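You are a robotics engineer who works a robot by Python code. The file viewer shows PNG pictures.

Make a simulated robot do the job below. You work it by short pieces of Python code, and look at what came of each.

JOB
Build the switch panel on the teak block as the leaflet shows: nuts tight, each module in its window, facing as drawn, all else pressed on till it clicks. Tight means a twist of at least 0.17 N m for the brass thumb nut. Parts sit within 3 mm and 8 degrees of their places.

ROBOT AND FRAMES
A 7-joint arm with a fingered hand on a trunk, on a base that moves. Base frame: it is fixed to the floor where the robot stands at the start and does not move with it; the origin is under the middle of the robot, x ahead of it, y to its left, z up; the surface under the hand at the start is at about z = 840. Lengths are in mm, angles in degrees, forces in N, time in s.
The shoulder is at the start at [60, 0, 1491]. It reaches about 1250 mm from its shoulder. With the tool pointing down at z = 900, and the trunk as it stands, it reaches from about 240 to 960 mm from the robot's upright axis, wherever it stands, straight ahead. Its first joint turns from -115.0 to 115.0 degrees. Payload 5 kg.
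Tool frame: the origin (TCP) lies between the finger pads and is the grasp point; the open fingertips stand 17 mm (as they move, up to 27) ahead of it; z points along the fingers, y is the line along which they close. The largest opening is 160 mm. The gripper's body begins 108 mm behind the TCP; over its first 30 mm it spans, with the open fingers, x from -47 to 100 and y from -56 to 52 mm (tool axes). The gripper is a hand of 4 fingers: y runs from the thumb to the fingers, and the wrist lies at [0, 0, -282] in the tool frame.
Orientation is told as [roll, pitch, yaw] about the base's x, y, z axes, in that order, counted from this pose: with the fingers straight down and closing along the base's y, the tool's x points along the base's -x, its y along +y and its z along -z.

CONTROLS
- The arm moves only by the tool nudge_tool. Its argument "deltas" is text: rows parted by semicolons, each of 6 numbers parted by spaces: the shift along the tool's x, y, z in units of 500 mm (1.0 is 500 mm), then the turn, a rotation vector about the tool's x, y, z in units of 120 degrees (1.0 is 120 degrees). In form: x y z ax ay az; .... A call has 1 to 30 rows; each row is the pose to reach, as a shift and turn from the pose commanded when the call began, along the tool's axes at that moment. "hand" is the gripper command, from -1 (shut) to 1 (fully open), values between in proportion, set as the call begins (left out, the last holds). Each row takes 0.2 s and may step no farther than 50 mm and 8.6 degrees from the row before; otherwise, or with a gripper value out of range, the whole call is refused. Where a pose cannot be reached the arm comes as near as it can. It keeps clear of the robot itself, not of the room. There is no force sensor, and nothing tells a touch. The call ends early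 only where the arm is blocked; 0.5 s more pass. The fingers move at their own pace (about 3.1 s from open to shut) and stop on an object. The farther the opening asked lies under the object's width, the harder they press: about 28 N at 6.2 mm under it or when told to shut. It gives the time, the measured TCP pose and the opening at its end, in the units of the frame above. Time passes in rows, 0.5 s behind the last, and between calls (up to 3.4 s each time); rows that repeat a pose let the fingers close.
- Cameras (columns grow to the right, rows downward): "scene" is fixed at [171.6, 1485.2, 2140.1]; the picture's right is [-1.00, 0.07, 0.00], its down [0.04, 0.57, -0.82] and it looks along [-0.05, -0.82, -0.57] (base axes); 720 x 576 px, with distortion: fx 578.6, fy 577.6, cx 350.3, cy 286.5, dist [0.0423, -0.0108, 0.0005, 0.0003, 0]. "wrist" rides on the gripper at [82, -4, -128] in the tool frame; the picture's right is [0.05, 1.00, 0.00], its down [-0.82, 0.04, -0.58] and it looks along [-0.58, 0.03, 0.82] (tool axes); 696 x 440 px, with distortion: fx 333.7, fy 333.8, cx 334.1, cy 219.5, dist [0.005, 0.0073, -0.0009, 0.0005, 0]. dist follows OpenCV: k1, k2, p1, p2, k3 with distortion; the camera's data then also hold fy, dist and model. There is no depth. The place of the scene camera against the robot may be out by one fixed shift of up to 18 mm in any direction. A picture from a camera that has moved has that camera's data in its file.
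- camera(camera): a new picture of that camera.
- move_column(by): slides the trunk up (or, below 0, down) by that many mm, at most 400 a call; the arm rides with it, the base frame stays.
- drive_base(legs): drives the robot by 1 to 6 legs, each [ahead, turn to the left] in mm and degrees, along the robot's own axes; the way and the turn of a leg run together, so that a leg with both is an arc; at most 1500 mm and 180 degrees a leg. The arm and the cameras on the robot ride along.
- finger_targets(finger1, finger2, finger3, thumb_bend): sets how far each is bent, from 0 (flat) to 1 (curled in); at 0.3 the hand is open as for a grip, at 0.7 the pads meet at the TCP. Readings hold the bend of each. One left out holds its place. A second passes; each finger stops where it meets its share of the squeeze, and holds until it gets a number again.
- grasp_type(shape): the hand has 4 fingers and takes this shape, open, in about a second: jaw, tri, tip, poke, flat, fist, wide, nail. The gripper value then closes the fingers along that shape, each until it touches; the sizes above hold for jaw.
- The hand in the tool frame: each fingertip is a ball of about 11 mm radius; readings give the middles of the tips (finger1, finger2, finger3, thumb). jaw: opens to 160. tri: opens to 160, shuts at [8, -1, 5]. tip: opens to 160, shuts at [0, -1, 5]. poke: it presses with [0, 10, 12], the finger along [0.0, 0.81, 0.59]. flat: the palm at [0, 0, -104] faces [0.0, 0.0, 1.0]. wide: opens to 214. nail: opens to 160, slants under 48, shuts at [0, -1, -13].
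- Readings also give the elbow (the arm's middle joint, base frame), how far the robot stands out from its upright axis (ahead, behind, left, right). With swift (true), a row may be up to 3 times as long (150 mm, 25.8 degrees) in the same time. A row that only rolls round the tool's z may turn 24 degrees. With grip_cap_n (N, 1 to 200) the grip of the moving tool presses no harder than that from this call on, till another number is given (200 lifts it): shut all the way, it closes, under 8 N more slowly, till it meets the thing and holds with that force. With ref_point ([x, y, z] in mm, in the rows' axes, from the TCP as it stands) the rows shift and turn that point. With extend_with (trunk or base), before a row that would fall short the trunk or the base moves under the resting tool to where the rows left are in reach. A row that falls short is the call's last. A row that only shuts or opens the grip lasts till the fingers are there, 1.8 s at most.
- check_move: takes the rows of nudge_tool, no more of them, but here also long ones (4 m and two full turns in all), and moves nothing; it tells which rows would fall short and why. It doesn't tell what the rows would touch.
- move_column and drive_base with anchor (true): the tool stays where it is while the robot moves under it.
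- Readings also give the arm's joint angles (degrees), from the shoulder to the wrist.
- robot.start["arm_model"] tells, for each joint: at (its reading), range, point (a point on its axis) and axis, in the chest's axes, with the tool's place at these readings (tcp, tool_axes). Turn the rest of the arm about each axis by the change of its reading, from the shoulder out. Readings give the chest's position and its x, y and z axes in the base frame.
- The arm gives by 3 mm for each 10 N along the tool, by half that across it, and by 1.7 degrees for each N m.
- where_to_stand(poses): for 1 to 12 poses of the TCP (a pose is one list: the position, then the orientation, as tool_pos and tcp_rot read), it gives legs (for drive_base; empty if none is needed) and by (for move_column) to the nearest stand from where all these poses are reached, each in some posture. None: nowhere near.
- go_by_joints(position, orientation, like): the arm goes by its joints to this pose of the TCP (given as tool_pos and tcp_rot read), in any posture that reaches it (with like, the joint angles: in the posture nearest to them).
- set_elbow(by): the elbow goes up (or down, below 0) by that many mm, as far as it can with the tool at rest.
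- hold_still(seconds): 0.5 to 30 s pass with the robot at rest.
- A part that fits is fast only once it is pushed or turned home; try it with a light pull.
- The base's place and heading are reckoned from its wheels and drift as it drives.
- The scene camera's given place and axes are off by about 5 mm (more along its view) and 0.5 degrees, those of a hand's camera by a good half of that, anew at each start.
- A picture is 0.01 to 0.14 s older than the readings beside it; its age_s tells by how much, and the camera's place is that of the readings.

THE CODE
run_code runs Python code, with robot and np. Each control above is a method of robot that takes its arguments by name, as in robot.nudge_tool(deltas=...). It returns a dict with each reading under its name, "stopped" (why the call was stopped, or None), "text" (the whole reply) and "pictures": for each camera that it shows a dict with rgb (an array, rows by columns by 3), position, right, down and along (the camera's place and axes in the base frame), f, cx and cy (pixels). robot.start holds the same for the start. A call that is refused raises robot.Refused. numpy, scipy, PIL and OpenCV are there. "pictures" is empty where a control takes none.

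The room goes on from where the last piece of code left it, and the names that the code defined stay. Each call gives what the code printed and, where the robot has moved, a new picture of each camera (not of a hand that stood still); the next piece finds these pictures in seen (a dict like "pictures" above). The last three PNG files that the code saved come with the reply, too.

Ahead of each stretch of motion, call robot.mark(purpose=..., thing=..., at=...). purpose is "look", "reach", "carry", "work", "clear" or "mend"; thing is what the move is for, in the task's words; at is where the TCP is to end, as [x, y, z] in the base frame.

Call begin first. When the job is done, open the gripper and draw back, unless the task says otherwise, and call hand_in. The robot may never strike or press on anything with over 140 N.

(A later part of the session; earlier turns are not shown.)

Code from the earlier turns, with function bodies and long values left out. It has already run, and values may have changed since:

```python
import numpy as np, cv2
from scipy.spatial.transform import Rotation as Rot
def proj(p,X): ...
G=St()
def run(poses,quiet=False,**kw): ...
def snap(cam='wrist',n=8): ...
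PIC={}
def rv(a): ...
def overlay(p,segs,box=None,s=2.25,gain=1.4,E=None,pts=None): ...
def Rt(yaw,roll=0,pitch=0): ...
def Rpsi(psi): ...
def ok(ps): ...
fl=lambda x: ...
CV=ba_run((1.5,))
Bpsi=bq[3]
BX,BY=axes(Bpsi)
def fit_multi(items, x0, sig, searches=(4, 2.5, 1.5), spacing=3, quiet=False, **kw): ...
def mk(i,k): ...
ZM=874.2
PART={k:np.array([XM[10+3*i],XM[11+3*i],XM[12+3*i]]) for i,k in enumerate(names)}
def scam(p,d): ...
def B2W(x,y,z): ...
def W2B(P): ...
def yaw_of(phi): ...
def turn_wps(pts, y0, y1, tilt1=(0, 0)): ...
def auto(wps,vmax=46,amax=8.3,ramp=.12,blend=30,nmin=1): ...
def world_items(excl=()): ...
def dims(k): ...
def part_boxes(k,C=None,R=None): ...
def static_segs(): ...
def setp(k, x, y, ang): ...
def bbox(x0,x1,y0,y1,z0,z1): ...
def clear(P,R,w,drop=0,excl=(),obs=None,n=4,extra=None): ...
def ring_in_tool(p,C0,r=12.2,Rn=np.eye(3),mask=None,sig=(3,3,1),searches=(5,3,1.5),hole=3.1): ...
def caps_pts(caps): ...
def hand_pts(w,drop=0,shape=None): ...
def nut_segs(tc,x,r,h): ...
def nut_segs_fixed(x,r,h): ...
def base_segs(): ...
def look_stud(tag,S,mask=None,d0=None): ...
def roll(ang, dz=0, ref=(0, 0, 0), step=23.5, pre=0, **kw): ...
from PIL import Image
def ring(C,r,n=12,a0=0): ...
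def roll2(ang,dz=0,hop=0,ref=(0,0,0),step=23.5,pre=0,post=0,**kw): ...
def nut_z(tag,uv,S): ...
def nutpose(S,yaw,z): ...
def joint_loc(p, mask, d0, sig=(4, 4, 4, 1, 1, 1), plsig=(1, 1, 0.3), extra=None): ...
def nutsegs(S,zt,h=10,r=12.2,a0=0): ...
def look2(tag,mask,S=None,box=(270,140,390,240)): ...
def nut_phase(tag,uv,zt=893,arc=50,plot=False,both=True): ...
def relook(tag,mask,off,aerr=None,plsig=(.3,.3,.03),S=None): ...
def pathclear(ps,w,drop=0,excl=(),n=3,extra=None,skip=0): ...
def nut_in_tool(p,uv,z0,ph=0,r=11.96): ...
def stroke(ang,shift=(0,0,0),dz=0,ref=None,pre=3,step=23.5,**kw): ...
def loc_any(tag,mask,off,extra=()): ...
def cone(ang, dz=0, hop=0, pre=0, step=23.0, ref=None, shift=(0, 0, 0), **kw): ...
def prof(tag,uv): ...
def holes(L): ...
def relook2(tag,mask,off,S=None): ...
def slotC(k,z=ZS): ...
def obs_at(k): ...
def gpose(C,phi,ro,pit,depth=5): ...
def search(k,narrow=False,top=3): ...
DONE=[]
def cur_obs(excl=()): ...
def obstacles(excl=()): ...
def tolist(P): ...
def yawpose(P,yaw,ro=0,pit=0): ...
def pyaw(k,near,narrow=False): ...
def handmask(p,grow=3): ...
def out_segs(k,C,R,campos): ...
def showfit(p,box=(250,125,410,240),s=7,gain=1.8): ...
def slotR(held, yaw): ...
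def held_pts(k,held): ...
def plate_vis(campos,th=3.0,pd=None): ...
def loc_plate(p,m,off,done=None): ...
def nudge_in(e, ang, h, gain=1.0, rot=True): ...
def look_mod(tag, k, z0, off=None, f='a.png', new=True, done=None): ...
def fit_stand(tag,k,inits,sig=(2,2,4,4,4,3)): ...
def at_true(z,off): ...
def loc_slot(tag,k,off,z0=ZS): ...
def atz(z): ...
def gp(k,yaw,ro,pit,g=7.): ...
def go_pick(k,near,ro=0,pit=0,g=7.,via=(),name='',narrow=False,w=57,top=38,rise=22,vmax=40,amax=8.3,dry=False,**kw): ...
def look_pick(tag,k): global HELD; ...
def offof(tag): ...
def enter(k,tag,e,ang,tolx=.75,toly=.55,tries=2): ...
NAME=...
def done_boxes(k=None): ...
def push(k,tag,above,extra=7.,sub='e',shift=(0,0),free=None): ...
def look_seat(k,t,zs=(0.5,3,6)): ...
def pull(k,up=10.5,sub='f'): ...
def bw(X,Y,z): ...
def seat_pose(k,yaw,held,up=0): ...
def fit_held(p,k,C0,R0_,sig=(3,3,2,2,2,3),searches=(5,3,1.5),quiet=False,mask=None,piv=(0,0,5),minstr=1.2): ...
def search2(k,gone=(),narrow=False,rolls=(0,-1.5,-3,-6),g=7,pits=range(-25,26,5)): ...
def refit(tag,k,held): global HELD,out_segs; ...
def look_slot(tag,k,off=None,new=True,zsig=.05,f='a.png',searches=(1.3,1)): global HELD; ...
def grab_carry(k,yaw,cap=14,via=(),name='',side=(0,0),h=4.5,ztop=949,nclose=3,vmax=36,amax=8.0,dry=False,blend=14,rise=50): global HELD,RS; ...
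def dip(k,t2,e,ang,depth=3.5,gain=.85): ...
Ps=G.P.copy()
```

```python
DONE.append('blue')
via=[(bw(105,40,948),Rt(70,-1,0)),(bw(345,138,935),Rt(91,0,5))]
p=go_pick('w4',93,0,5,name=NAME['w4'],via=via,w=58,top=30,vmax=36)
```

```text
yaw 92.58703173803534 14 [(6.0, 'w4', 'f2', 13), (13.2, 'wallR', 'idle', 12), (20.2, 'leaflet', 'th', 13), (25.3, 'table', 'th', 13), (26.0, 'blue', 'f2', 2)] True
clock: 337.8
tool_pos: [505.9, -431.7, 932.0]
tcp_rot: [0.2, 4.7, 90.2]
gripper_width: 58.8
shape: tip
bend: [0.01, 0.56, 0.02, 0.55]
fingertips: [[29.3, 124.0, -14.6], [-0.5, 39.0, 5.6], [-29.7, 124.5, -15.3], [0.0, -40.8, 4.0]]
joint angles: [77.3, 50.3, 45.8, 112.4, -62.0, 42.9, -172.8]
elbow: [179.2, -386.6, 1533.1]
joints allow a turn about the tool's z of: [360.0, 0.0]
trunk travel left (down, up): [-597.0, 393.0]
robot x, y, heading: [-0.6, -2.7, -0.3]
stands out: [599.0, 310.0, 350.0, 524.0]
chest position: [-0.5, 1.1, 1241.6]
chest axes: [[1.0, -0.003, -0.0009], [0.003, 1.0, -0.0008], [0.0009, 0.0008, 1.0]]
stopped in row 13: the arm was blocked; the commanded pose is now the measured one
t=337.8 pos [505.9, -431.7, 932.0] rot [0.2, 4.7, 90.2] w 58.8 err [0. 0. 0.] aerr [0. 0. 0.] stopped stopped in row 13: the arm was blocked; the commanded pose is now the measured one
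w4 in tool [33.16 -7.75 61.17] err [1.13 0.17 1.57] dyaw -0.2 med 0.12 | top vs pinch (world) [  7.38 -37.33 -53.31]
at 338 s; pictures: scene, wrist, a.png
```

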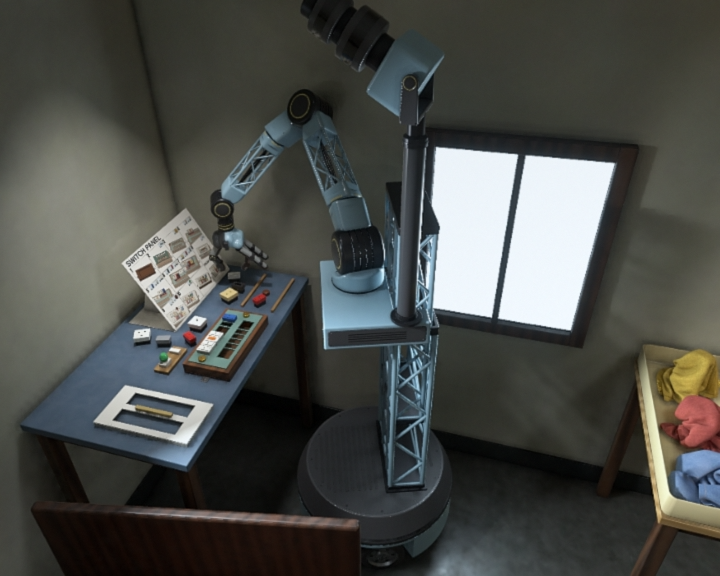

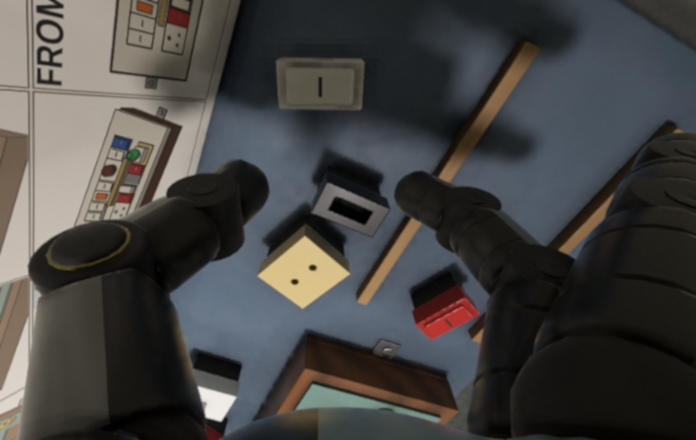

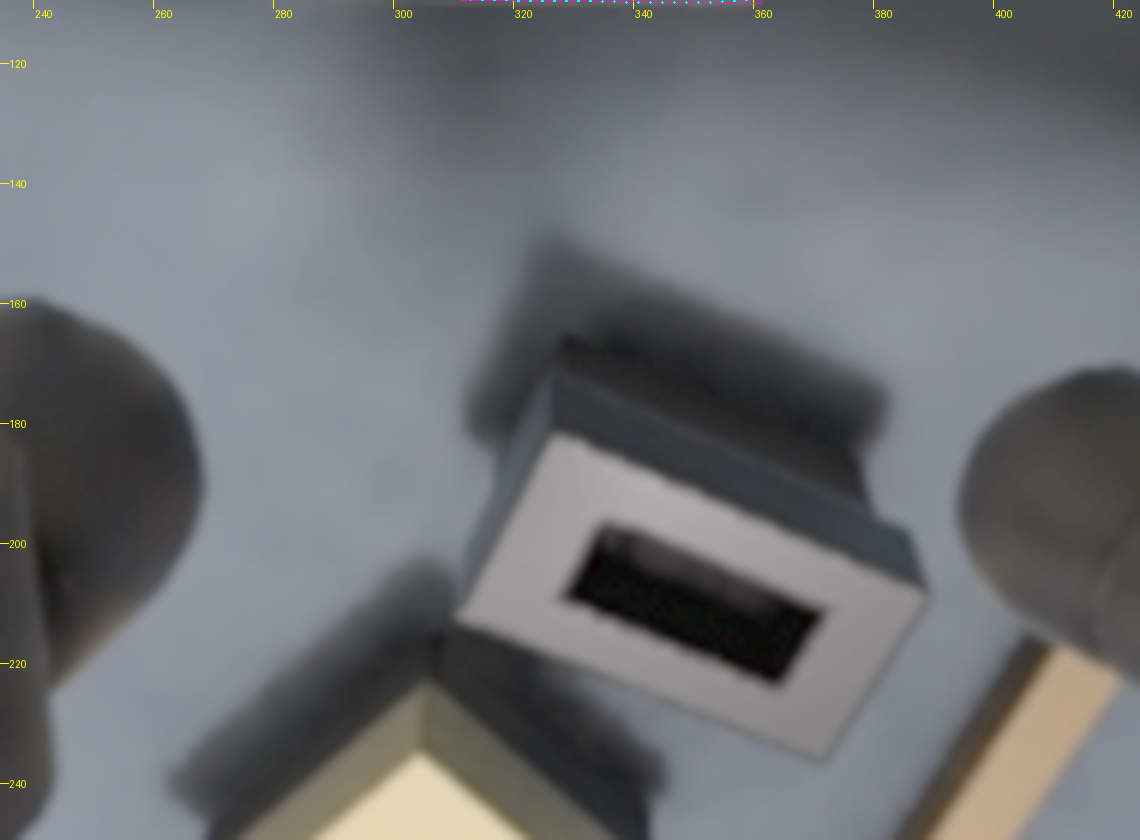

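```python
print('elbow in block frame',W2B(np.array(G.last['elbow'])),'tcp',W2B(G.P))
for P_,R_,r_ in G.log[-40::4]: print(r_['clock'],W2B(np.array(r_['elbow'])),r_['joint angles'])
ps=auto([(bw(285,90,985),Rt(55,0,0))],vmax=25,ramp=.3)
print(len(ps),pathclear(ps,58),ok(ps))
robot.mark(purpose='mend',thing=NAME['w4'],at=tolist(ps[-1][0]))
r=run(ps); print(W2B(np.array(r['elbow'])),r['joint angles'])
```

```text
elbow in block frame [ 415.42 -182.47 1533.1 ] tcp [340.27 138.65 932.  ]
271.7 [-270.28 -245.67 1521.3 ] [-46.7, 52.8, -56.0, 127.2, 72.6, 44.0, 139.7]
279.1 [-329.13 -266.48 1445.9 ] [-52.0, 62.7, -54.3, 110.2, 70.8, 49.7, 169.1]
283.7 [-256.3  -228.52 1529.8 ] [-44.1, 52.0, -55.6, 129.0, 74.3, 42.7, 135.0]
292.6 [-202.18 -118.78 1491.9 ] [-25.7, 55.6, -28.6, 94.1, 38.0, 40.3, 26.2]
298.4 [ -69.55 -138.82 1611.4 ] [-10.5, 37.7, -17.0, 128.6, 32.9, 18.2, -13.3]
309.8 [-180.76 -201.51 1586.3 ] [-33.4, 42.5, -38.9, 127.4, 27.1, 25.5, -2.5]
313.5 [-174.66 -179.77 1575.8 ] [-30.3, 44.0, -35.7, 126.6, 28.3, 24.2, -3.8]
322.9 [ 181.83 -122.19 1626.4 ] [38.8, 35.1, 21.5, 130.0, -32.2, 22.6, -149.6]
326.9 [ 174.9  -109.75 1611.6 ] [37.2, 37.0, 19.5, 130.1, -34.1, 20.4, -147.9]
331.7 [ 176.69 -106.06 1613.9 ] [37.0, 37.5, 19.3, 130.1, -35.0, 19.9, -147.0]
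6 [(48.2, 'wallR', 'cam', 0), (50.6, 'black', 'f2', 0), (51.6, 'w4', 'th', 0)] True
t=339.5 pos [480.1, -364.1, 985.5] rot [0.0, 0.0, 54.8] w 58.8 err [-0.2 -1.4  0.5] aerr [ 0.   0.  -0.2] stopped None
[ 374.07 -219.26 1600.5 ] [78.3, 41.0, 47.0, 119.8, -47.9, 40.2, -144.0]
at 339 s; pictures: scene, wrist
```

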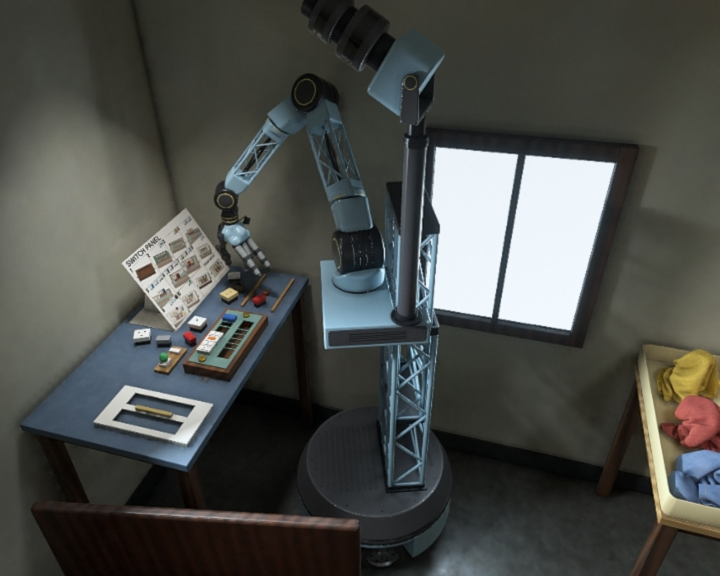

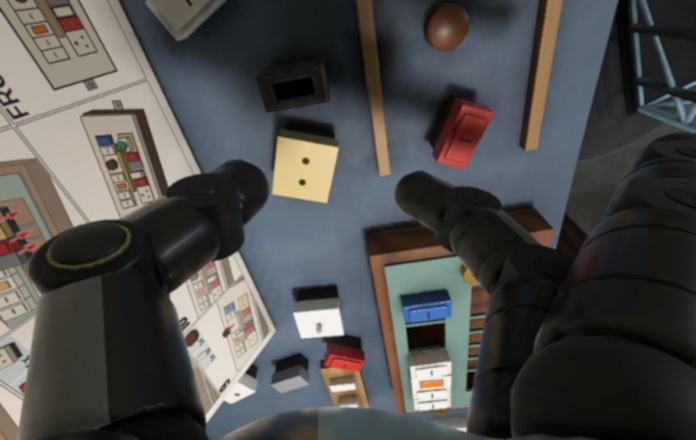

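```python
PIC['right2']=snap('wrist',16)
ys=55-np.cumsum([10,19]+[23.2]*10+[19,10]); ps=[(G.P.copy(),Rt(y)) for y in ys]
print(ys[-1],pathclear(ps,58),ok(ps))
r=run(ps); G.yaw=ys[-1]; print(W2B(np.array(r['elbow'])),r['joint angles'])
```

```text
-234.99999999999994 [(48.3, 'wallR', 'idle', 10), (65.6, 'leaflet', 'idle', 6), (93.3, 'black', 'th', 0)] True
t=342.7 pos [480.4, -363.7, 985.9] rot [-0.3, 0.0, 125.0] w 58.8 err [ 0.1 -1.   0.9] aerr [ 0.2 -0.2 -0. ] stopped None
[ 113.32 -126.25 1637.6 ] [20.5, 33.2, -24.5, 119.9, 26.2, 31.8, 80.9]
at 343 s; pictures: scene, wrist
```

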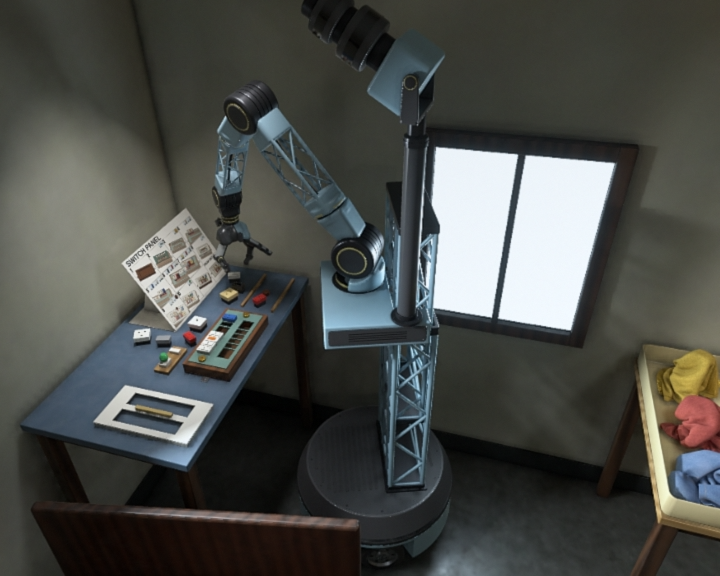

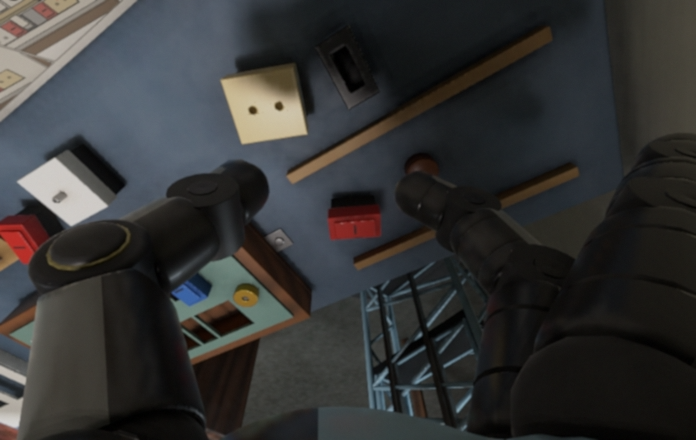

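```python
PIC['right3']=snap('wrist',16)
AM=robot.start['arm_model']; AX=np.array(AM['axis']); APT=np.array(AM['point']); AQ=np.array(AM['at']); ARNG=np.array(AM['range'])
def fk(q,ch):
    R=np.eye(3); t=np.zeros(3); pts=[];axs=[]
    for i in range(7):
        a=R@AX[i]; p=R@APT[i]+t; pts.append(p+ch); axs.append(a)
        Q=rv(a/np.linalg.norm(a)*(q[i]-AQ[i])); R=Q@R; t=Q@(t-p)+p
    return R@np.array(AM['tcp'])+t+ch,R@np.array(AM['tool_axes']).T,np.array(pts),np.array(axs)
def simik(ps,q0=None,ch=None,k0=0.):
    q=np.array(q0 if q0 is not None else G.last['joint angles'],float); ch=np.array(ch if ch is not None else G.last['chest position']); out=[]
    for P,R in ps:
        for it in range(8):
            p,r,pts,axs=fk(q,ch); e=np.r_[(P-p)/1000,Rot.from_matrix(R@r.T).as_rotvec()]
            if it<3: e=e/(4-it)
            J=np.r_[np.cross(axs,(p-pts)/1000).T,axs.T]; w=np.ones(7)
            for _ in range(2):
                Jw=J*w; dq=w*(Jw.T@np.linalg.solve(Jw@Jw.T+1e-5*np.eye(6),e)); qn=q+np.degrees(dq)
                w[(qn<ARNG[:,0])|(qn>ARNG[:,1])]=0
            q=np.clip(qn,ARNG[:,0],ARNG[:,1])
        out.append((q.copy(),fk(q,ch)[2][3]))
    return out
r0=G.log[-2][2]; print(fk(r0['joint angles'],np.array(r0['chest position']))[2][3],r0['elbow'])
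o=simik(ps,r0['joint angles'],r0['chest position']); print('roll: predicted',o[-1][0],W2B(o[-1][1]),'real',G.last['joint angles'])
def elbow(ps):
    o=simik(ps); E=np.array([W2B(e) for q,e in o]); return 'elbow X %.0f..%.0f, end'%(E[:,0].min(),E[:,0].max()),E[-1].round(),'j7 %.0f'%o[-1][0][6]
Pg,Rg=gp('w4',pyaw('w4',-267),0,5)
ps2=auto([(Pg+[0,0,45],Rg),(Pg,Rg)]); print(elbow(ps2))
go_pick('w4',-267,0,5,name=NAME['w4'],dry=True,via=[],w=58,top=40,rise=0,vmax=30)
```

```text
[ 158.75 -336.1  1599.19] [159.7, -334.8, 1600.5]
roll: predicted [ 20.27  33.38 -24.57 119.68  25.58  31.99  81.73] [ 112.45 -127.72 1636.93] real [20.5, 33.2, -24.5, 119.9, 26.2, 31.8, 80.9]
('elbow X 113..132, end', array([ 132.,  -28., 1532.]), 'j7 101')
yaw -267.4129682619647 6 [(6.0, 'w4', 'f2', 5), (13.2, 'wallR', 'idle', 5), (20.2, 'leaflet', 'th', 5), (25.3, 'table', 'th', 5), (61.9, 'black', 'th', 2)] True
at 343 s; pictures: scene, wrist
```

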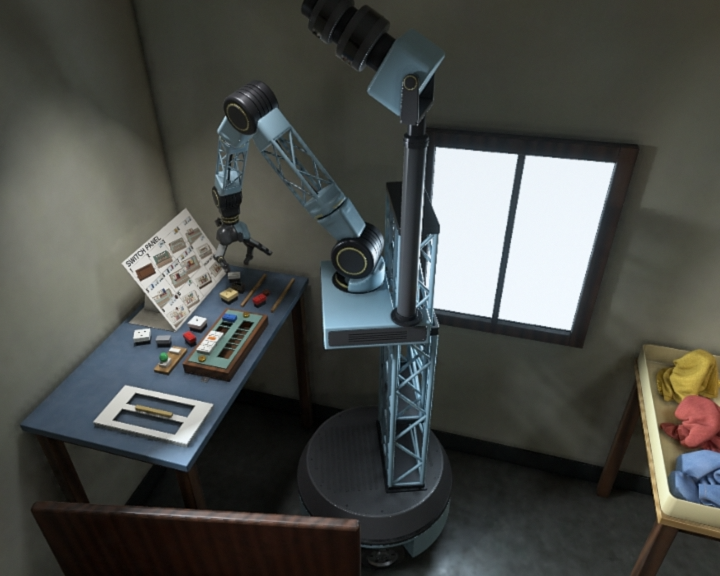

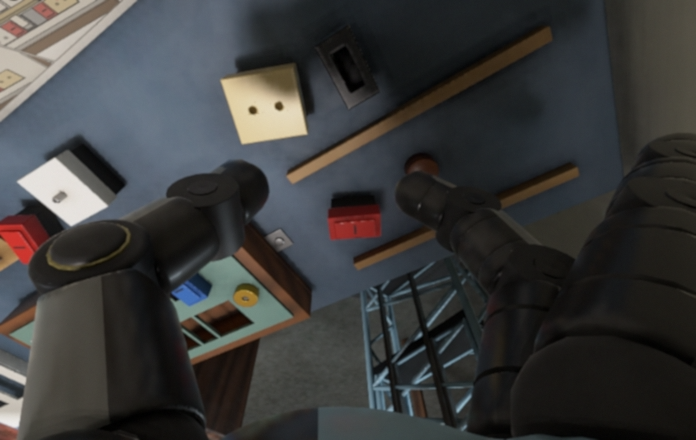

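```python
_ok=ok
def ok(ps):
    el=elbow(ps); print(el); assert float(el[0].split('..')[1].split(',')[0])<335,'elbow near wall'
    return _ok(ps)
p=go_pick('w4',-267,0,5,name=NAME['w4'],via=[],w=58,top=40,rise=0,vmax=30)
```

```text
('elbow X 113..132, end', array([ 132.,  -28., 1532.]), 'j7 101')
yaw -267.4129682619647 6 [(6.0, 'w4', 'f2', 5), (13.2, 'wallR', 'idle', 5), (20.2, 'leaflet', 'th', 5), (25.3, 'table', 'th', 5), (61.9, 'black', 'th', 2)] True
t=344.4 pos [511.2, -469.2, 883.4] rot [0.1, 5.1, 92.7] w 58.8 err [-2.2 -1.4  1.2] aerr [-0.1  0.1  0.1] stopped None
w4 in tool [ 0.25 -1.24 10.01] err [ 0.12 -0.94  3.01] dyaw -0.3 med 0.19 | top vs pinch (world) [ 0.96 -0.34 -4.99]
at 344 s; pictures: scene, wrist, a.png
```

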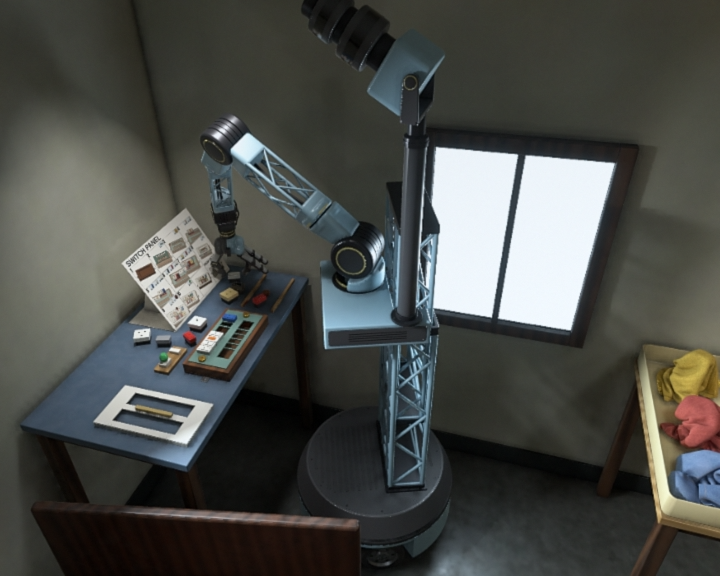

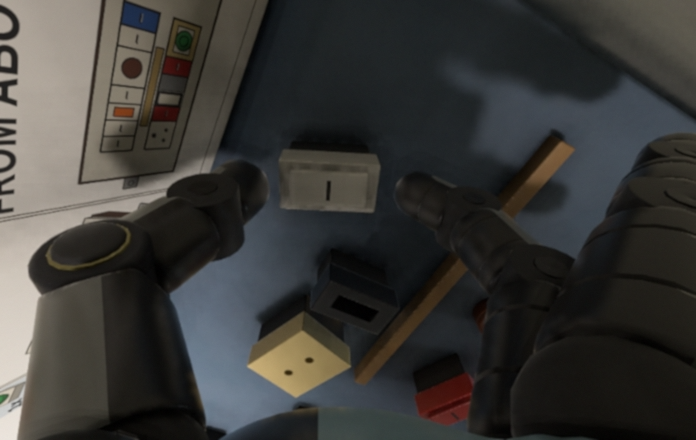

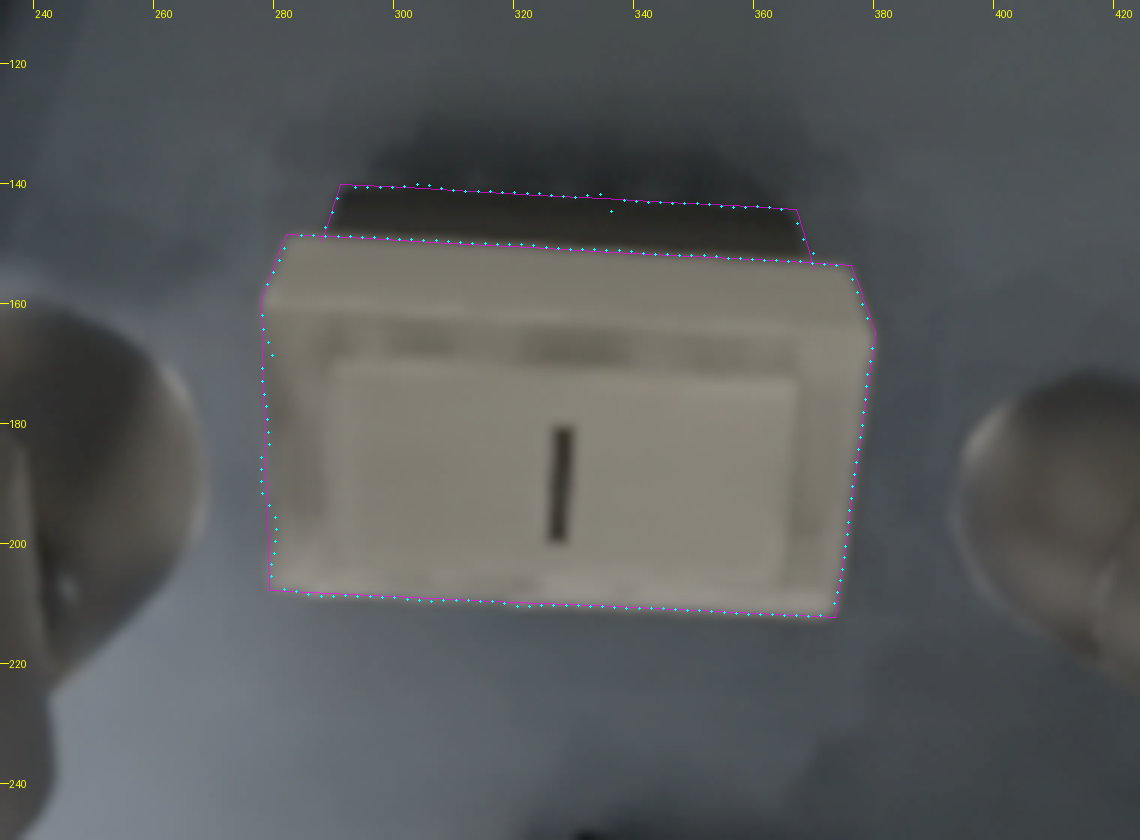

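```python
G.off=np.array([0,-1.,0]); G.g=7.6
grab_carry('w4',-291,name=NAME['w4'],side=(-2.2,0),ztop=955,dry=True)
```

```text
('elbow X -96..128, end', array([ -95., -156., 1610.]), 'j7 143')
14 [(4.5, 'block', 'held', 13), (5.9, 'blue', 'held', 12), (16.7, 'wallR', 'cam', 0), (17.6, 'leaflet', 'held', 0), (20.9, 'battens', 'idle', 0)] True
at seat [(2.4, 'block', 'idle'), (4.3, 'blue', 'f2'), (32.7, 'nuts', 'idle'), (45.5, 'table', 'idle')]
at 344 s; pictures: scene, wrist
```

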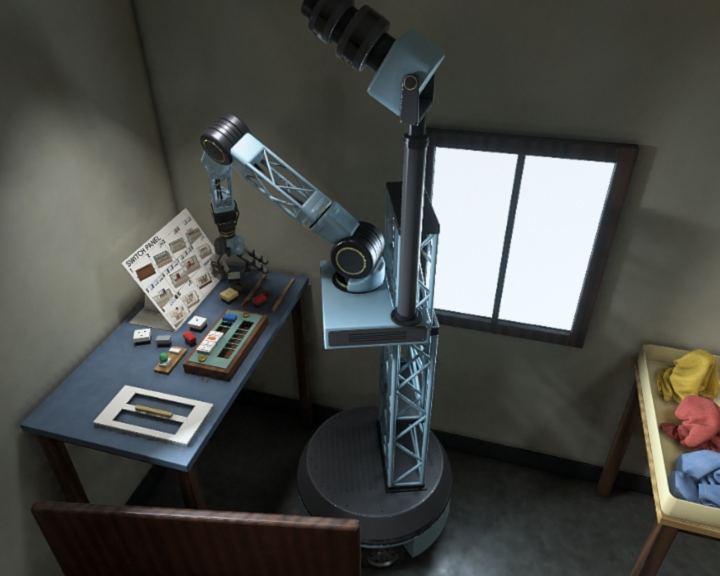

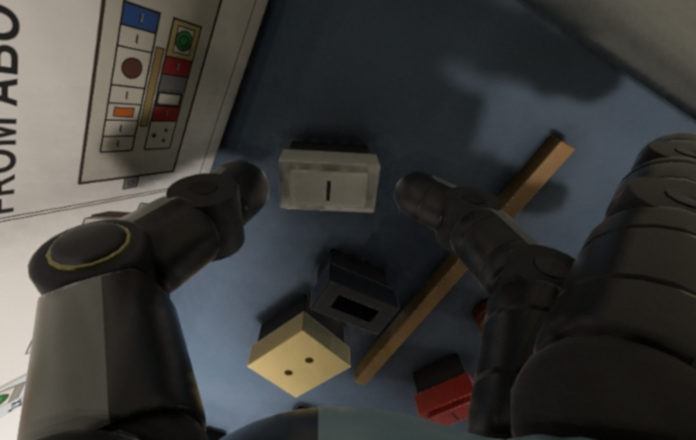

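```python
c,e,ang=grab_carry('w4',-291,name=NAME['w4'],side=(-2.2,0),ztop=955,h=5)
print(Rot.from_matrix(c['T'][1]@G.R.T).as_rotvec(degrees=True))
```

```text
('elbow X -96..128, end', array([ -95., -156., 1610.]), 'j7 143')
14 [(5.0, 'block', 'held', 13), (5.9, 'blue', 'held', 12), (16.7, 'wallR', 'cam', 0), (17.6, 'leaflet', 'held', 0), (20.9, 'battens', 'idle', 0)] True
t=348.8 pos [507.3, -134.8, 929.9] rot [0.2, 4.3, 69.6] w 42.5 err [-1.7 -1.2 -0.1] aerr [ 0.1 -0.   0.3] stopped None
[[30.0, 94.8, 4.5], [0.4, 30.3, 5.7], [-29.4, 98.6, 3.5], [0.4, -33.0, 3.9]]
in grip [ 0.79 -0.23  6.12] expected [0.07 0.2  7.59] turned [ 0.63 -0.43  0.69] sd [0.11 0.07 0.17 0.27 0.14 0.16]
w4b held [ 0.78 -0.05  6.13] (0.17) | bottom vs window [-0.55 -0.96  7.55] tilt [ 0.96  0.49 -0.64] | true-cmd [-2.18 -1.62  1.04] med 0.12 n 365
[0.07 0.05 0.18]
at 349 s; pictures: scene, wrist, b.png, a.png
```

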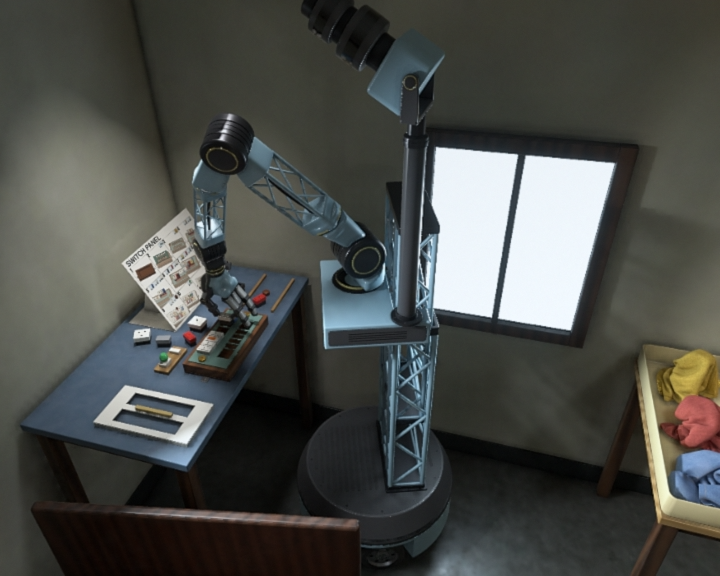

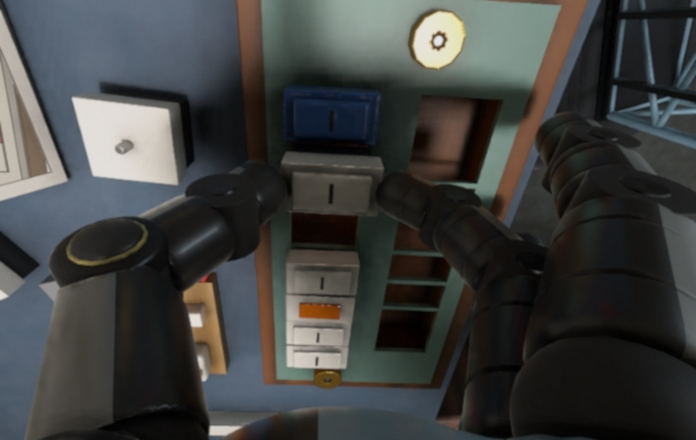

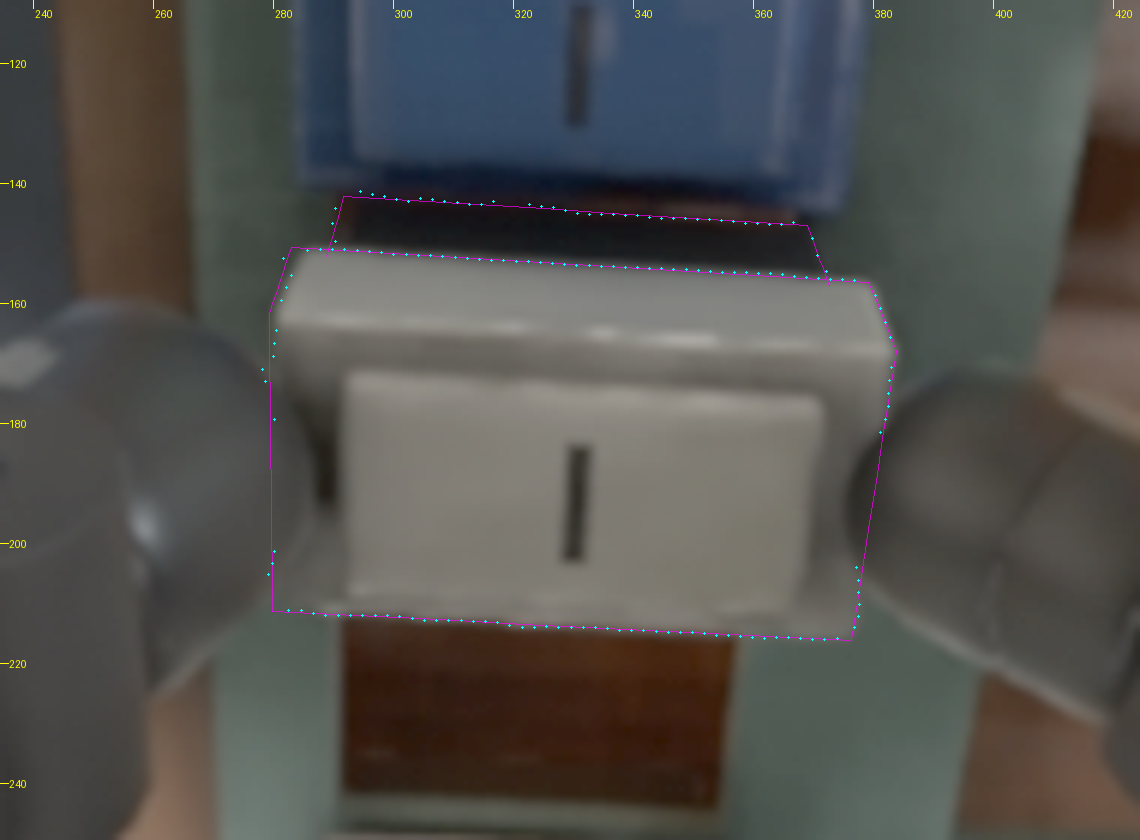

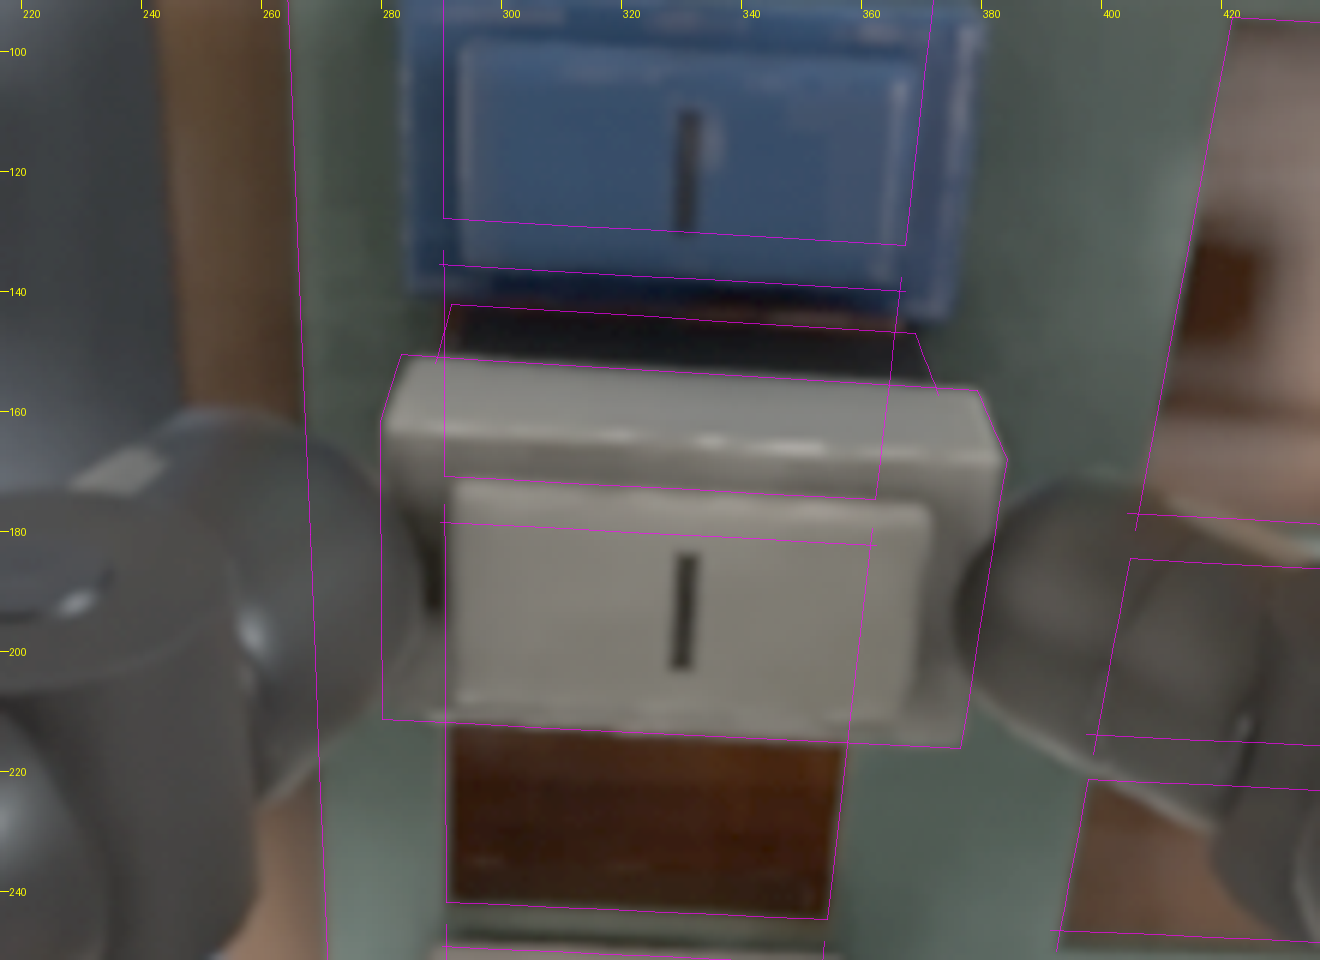

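```python
G.off=np.array([-1.8,-1.5,.7])
def enter(k,tag,e,ang):
    P2,R2=nudge_in(e,ang,1.6,gain=.8); run([(P2,R2)],quiet=True); t2=k+'c'
    c,e,ang=look_slot(t2,k,off=offof(tag))
    if abs(e[0])>1.7 or abs(e[1])>1.5: print('still off'); return t2,e,ang,False
    return dip(k,t2,e,ang)
x=enter('w4','w4b',e,ang)
```

```text
w4c held [0.73 0.19 6.16] (0.17) | bottom vs window [-0.12 -0.21  2.18] tilt [ 0.66  0.35 -0.12] | true-cmd [-2.17 -1.77  1.65] med 0.11 n 382
w4d true [ 509.02 -135.53  919.61] true-cmd [-1.1  -1.16  1.28] med 0.12
bottom if unshifted [-0.89  0.76 -3.87]
w4d w4 offset [-1.37  0.44] above seat 15.20 tilt [-0.85 -2.97  0.45] sd [0.23 0.06 0.2  0.51 1.08 0.25]
give [-0.95  0.78 -0.37]
at 350 s; pictures: scene, wrist, a.png
```

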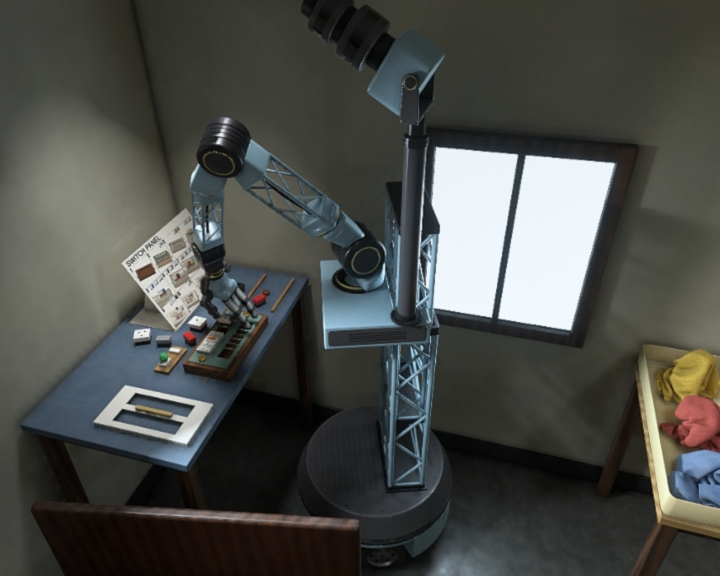

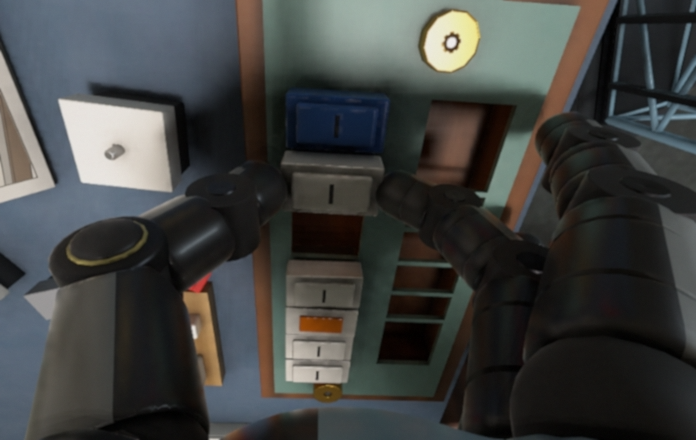

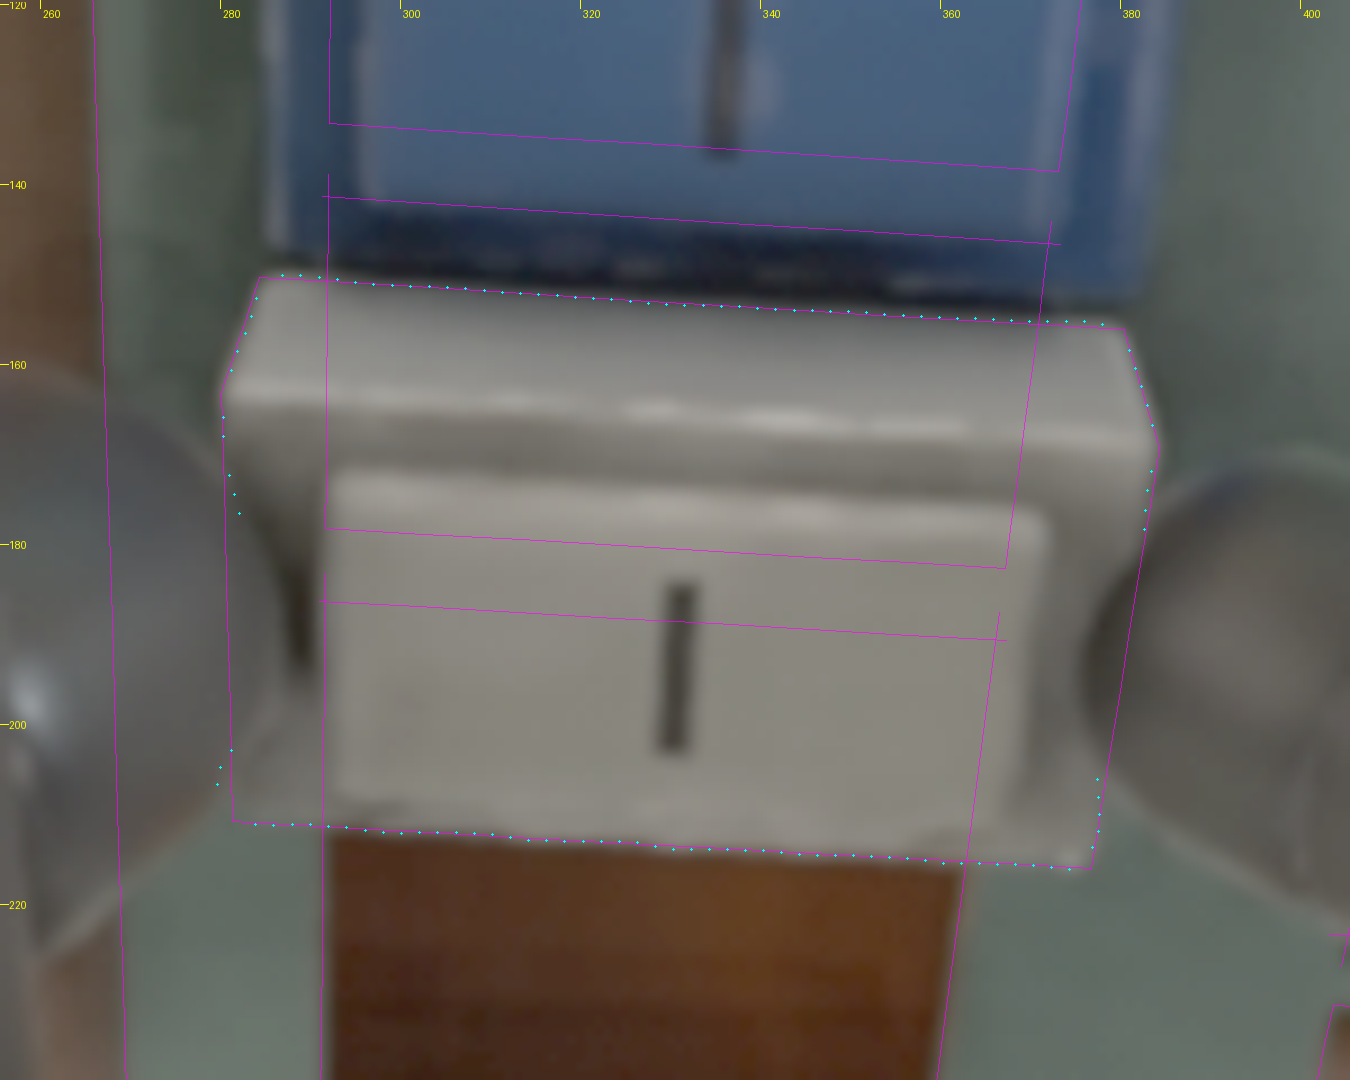

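```python
def push_home(k,tag,above,extra=8.,shift=(0,0),back=1.2,sub='e'):
    robot.mark(purpose='work',thing=NAME[k],at=tolist(G.P-[0,0,above]))
    tot=above+extra; n=int(np.ceil(tot/4.5)); zs=list(np.linspace(0,tot,n+1)[1:])+[tot+.4,above+extra*.4,above-back]; Ps=G.P+shift[0]*BX+shift[1]*BY
    G.free=offof(tag)[2]-.9
    r=run([(Ps-[0,0,z],G.R) for z in zs]); print(r['fingertips'])
    return look_seat(k,k+sub)
push_home('w4','w4d',16.1,shift=(0.3,-.4))
```

```text
t=352.4 pos [508.0, -135.6, 903.7] rot [0.7, 4.5, 69.9] w 43.9 err [-1.6 -1.1  0.3] aerr [ 0.2 -0.1 -0. ] stopped None
[[30.0, 94.8, 4.5], [0.8, 30.5, 4.8], [-29.4, 98.6, 3.5], [-0.4, -32.2, 3.4]]
w4e true [ 508.64 -136.2   904.14] true-cmd [-1.   -1.69  0.72] med 0.11
force about 1 N
w4e w4 offset [-0.09 -0.16] above seat 0.81 tilt [0.99 0.27 0.16] sd [0.23 0.06 0.33 0.68 0.88 0.36]
at 352 s; pictures: scene, wrist, a.png
```

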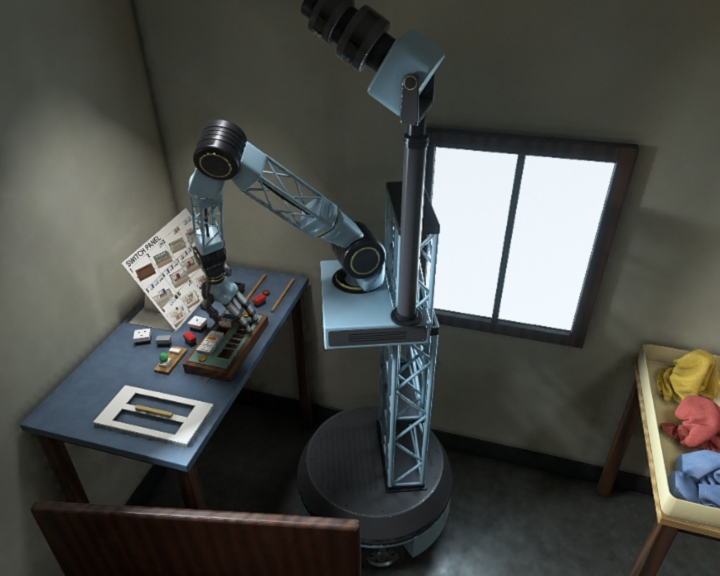

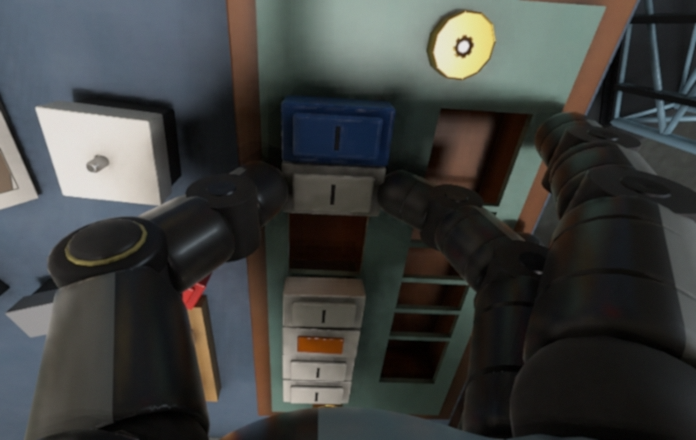

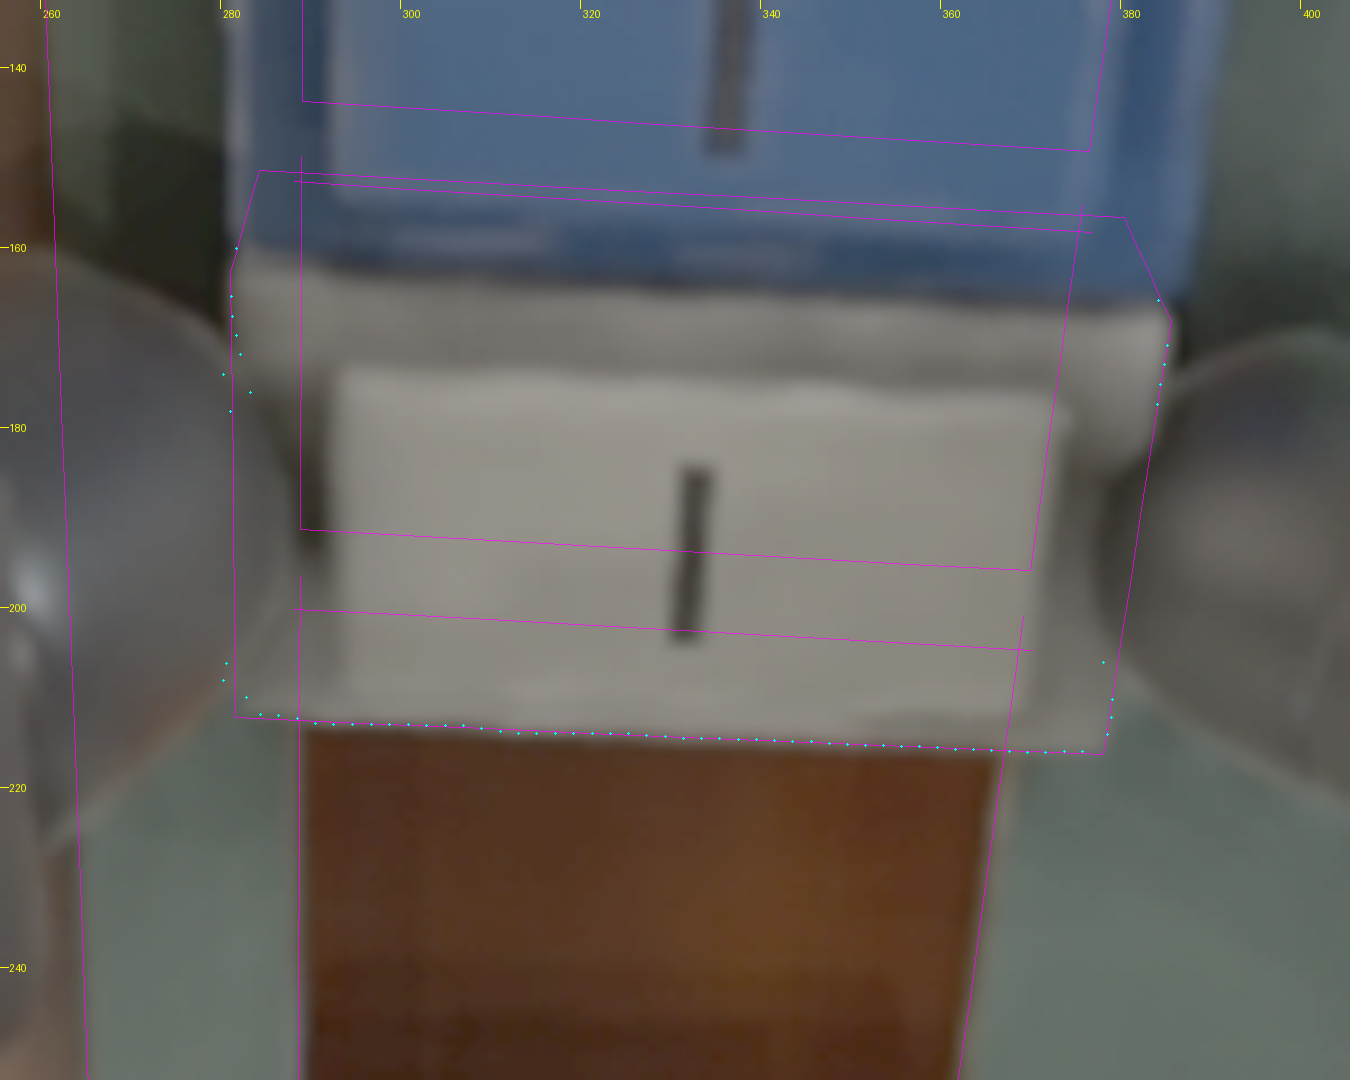

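```python
DONE.append('w4')
def refine(k,tags,z=ZM,show=True,x0=None):
    v=PART[k][:3] if x0 is None else x0; items=[]
    for t in tags:
        c=CV[t]; m=handmask(PIC[t],3)
        items.append((c,m,lambda x,c=c:(out_segs(k,np.r_[x[:2],x[3]],Rpsi(x[2]),c['position']),part_boxes(k,np.r_[x[:2],x[3]],Rpsi(x[2]))[:1] and [(C_,R_,np.array(h_)-.3) for C_,R_,h_ in part_boxes(k,np.r_[x[:2],x[3]],Rpsi(x[2]))[:1]])))
    x=fit_multi(items,np.r_[v,z],(3,3,3,.5),searches=(5,3,1.5),spacing=3)
    print(k,'was',v,'block',W2B(np.r_[x[:2],0])[:2],x[2]-Bpsi)
    if show:
        ims=[]
        for (c,m,f),E in list(zip(items,G.E))[:2]:
            u=proj(c,np.r_[x[:2],ZM-8]); ims.append(overlay(c,f(x)[0],(u[0]-80,u[1]-60,u[0]+80,u[1]+60),4.5,1.6,E=E))
        I=Image.new('RGB',(sum(i.width for i in ims),max(i.height for i in ims))); xx=0
        for i in ims: I.paste(i,(xx,0)); xx+=i.width
        I.save(k+'.png')
    return x
xr=refine('reg',['w4b','blueh','w4e','w4c']); xd=refine('red1',['orangeb','w3b','oranged','w3c'])
```

```text
fit [ 618.19 -170.57 -114.4   874.42] n [63, 75, 69, 66] med [0.13, 0.49, 0.06, 0.16] sd [0.08 0.06 0.08 0.1 ]
reg was [ 617.05 -173.18 -114.18] block [ 56.23 149.74] -93.36825067645329
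fit [631.1  -95.4  129.59 873.77] n [89, 88, 76, 88] med [0.34, 0.24, 0.22, 0.28] sd [0.05 0.1  0.07 0.14]
red1 was [631.4  -94.68 129.46] block [-18.56 134.81] 150.62663841228732
at 352 s; pictures: reg.png, red1.png
```

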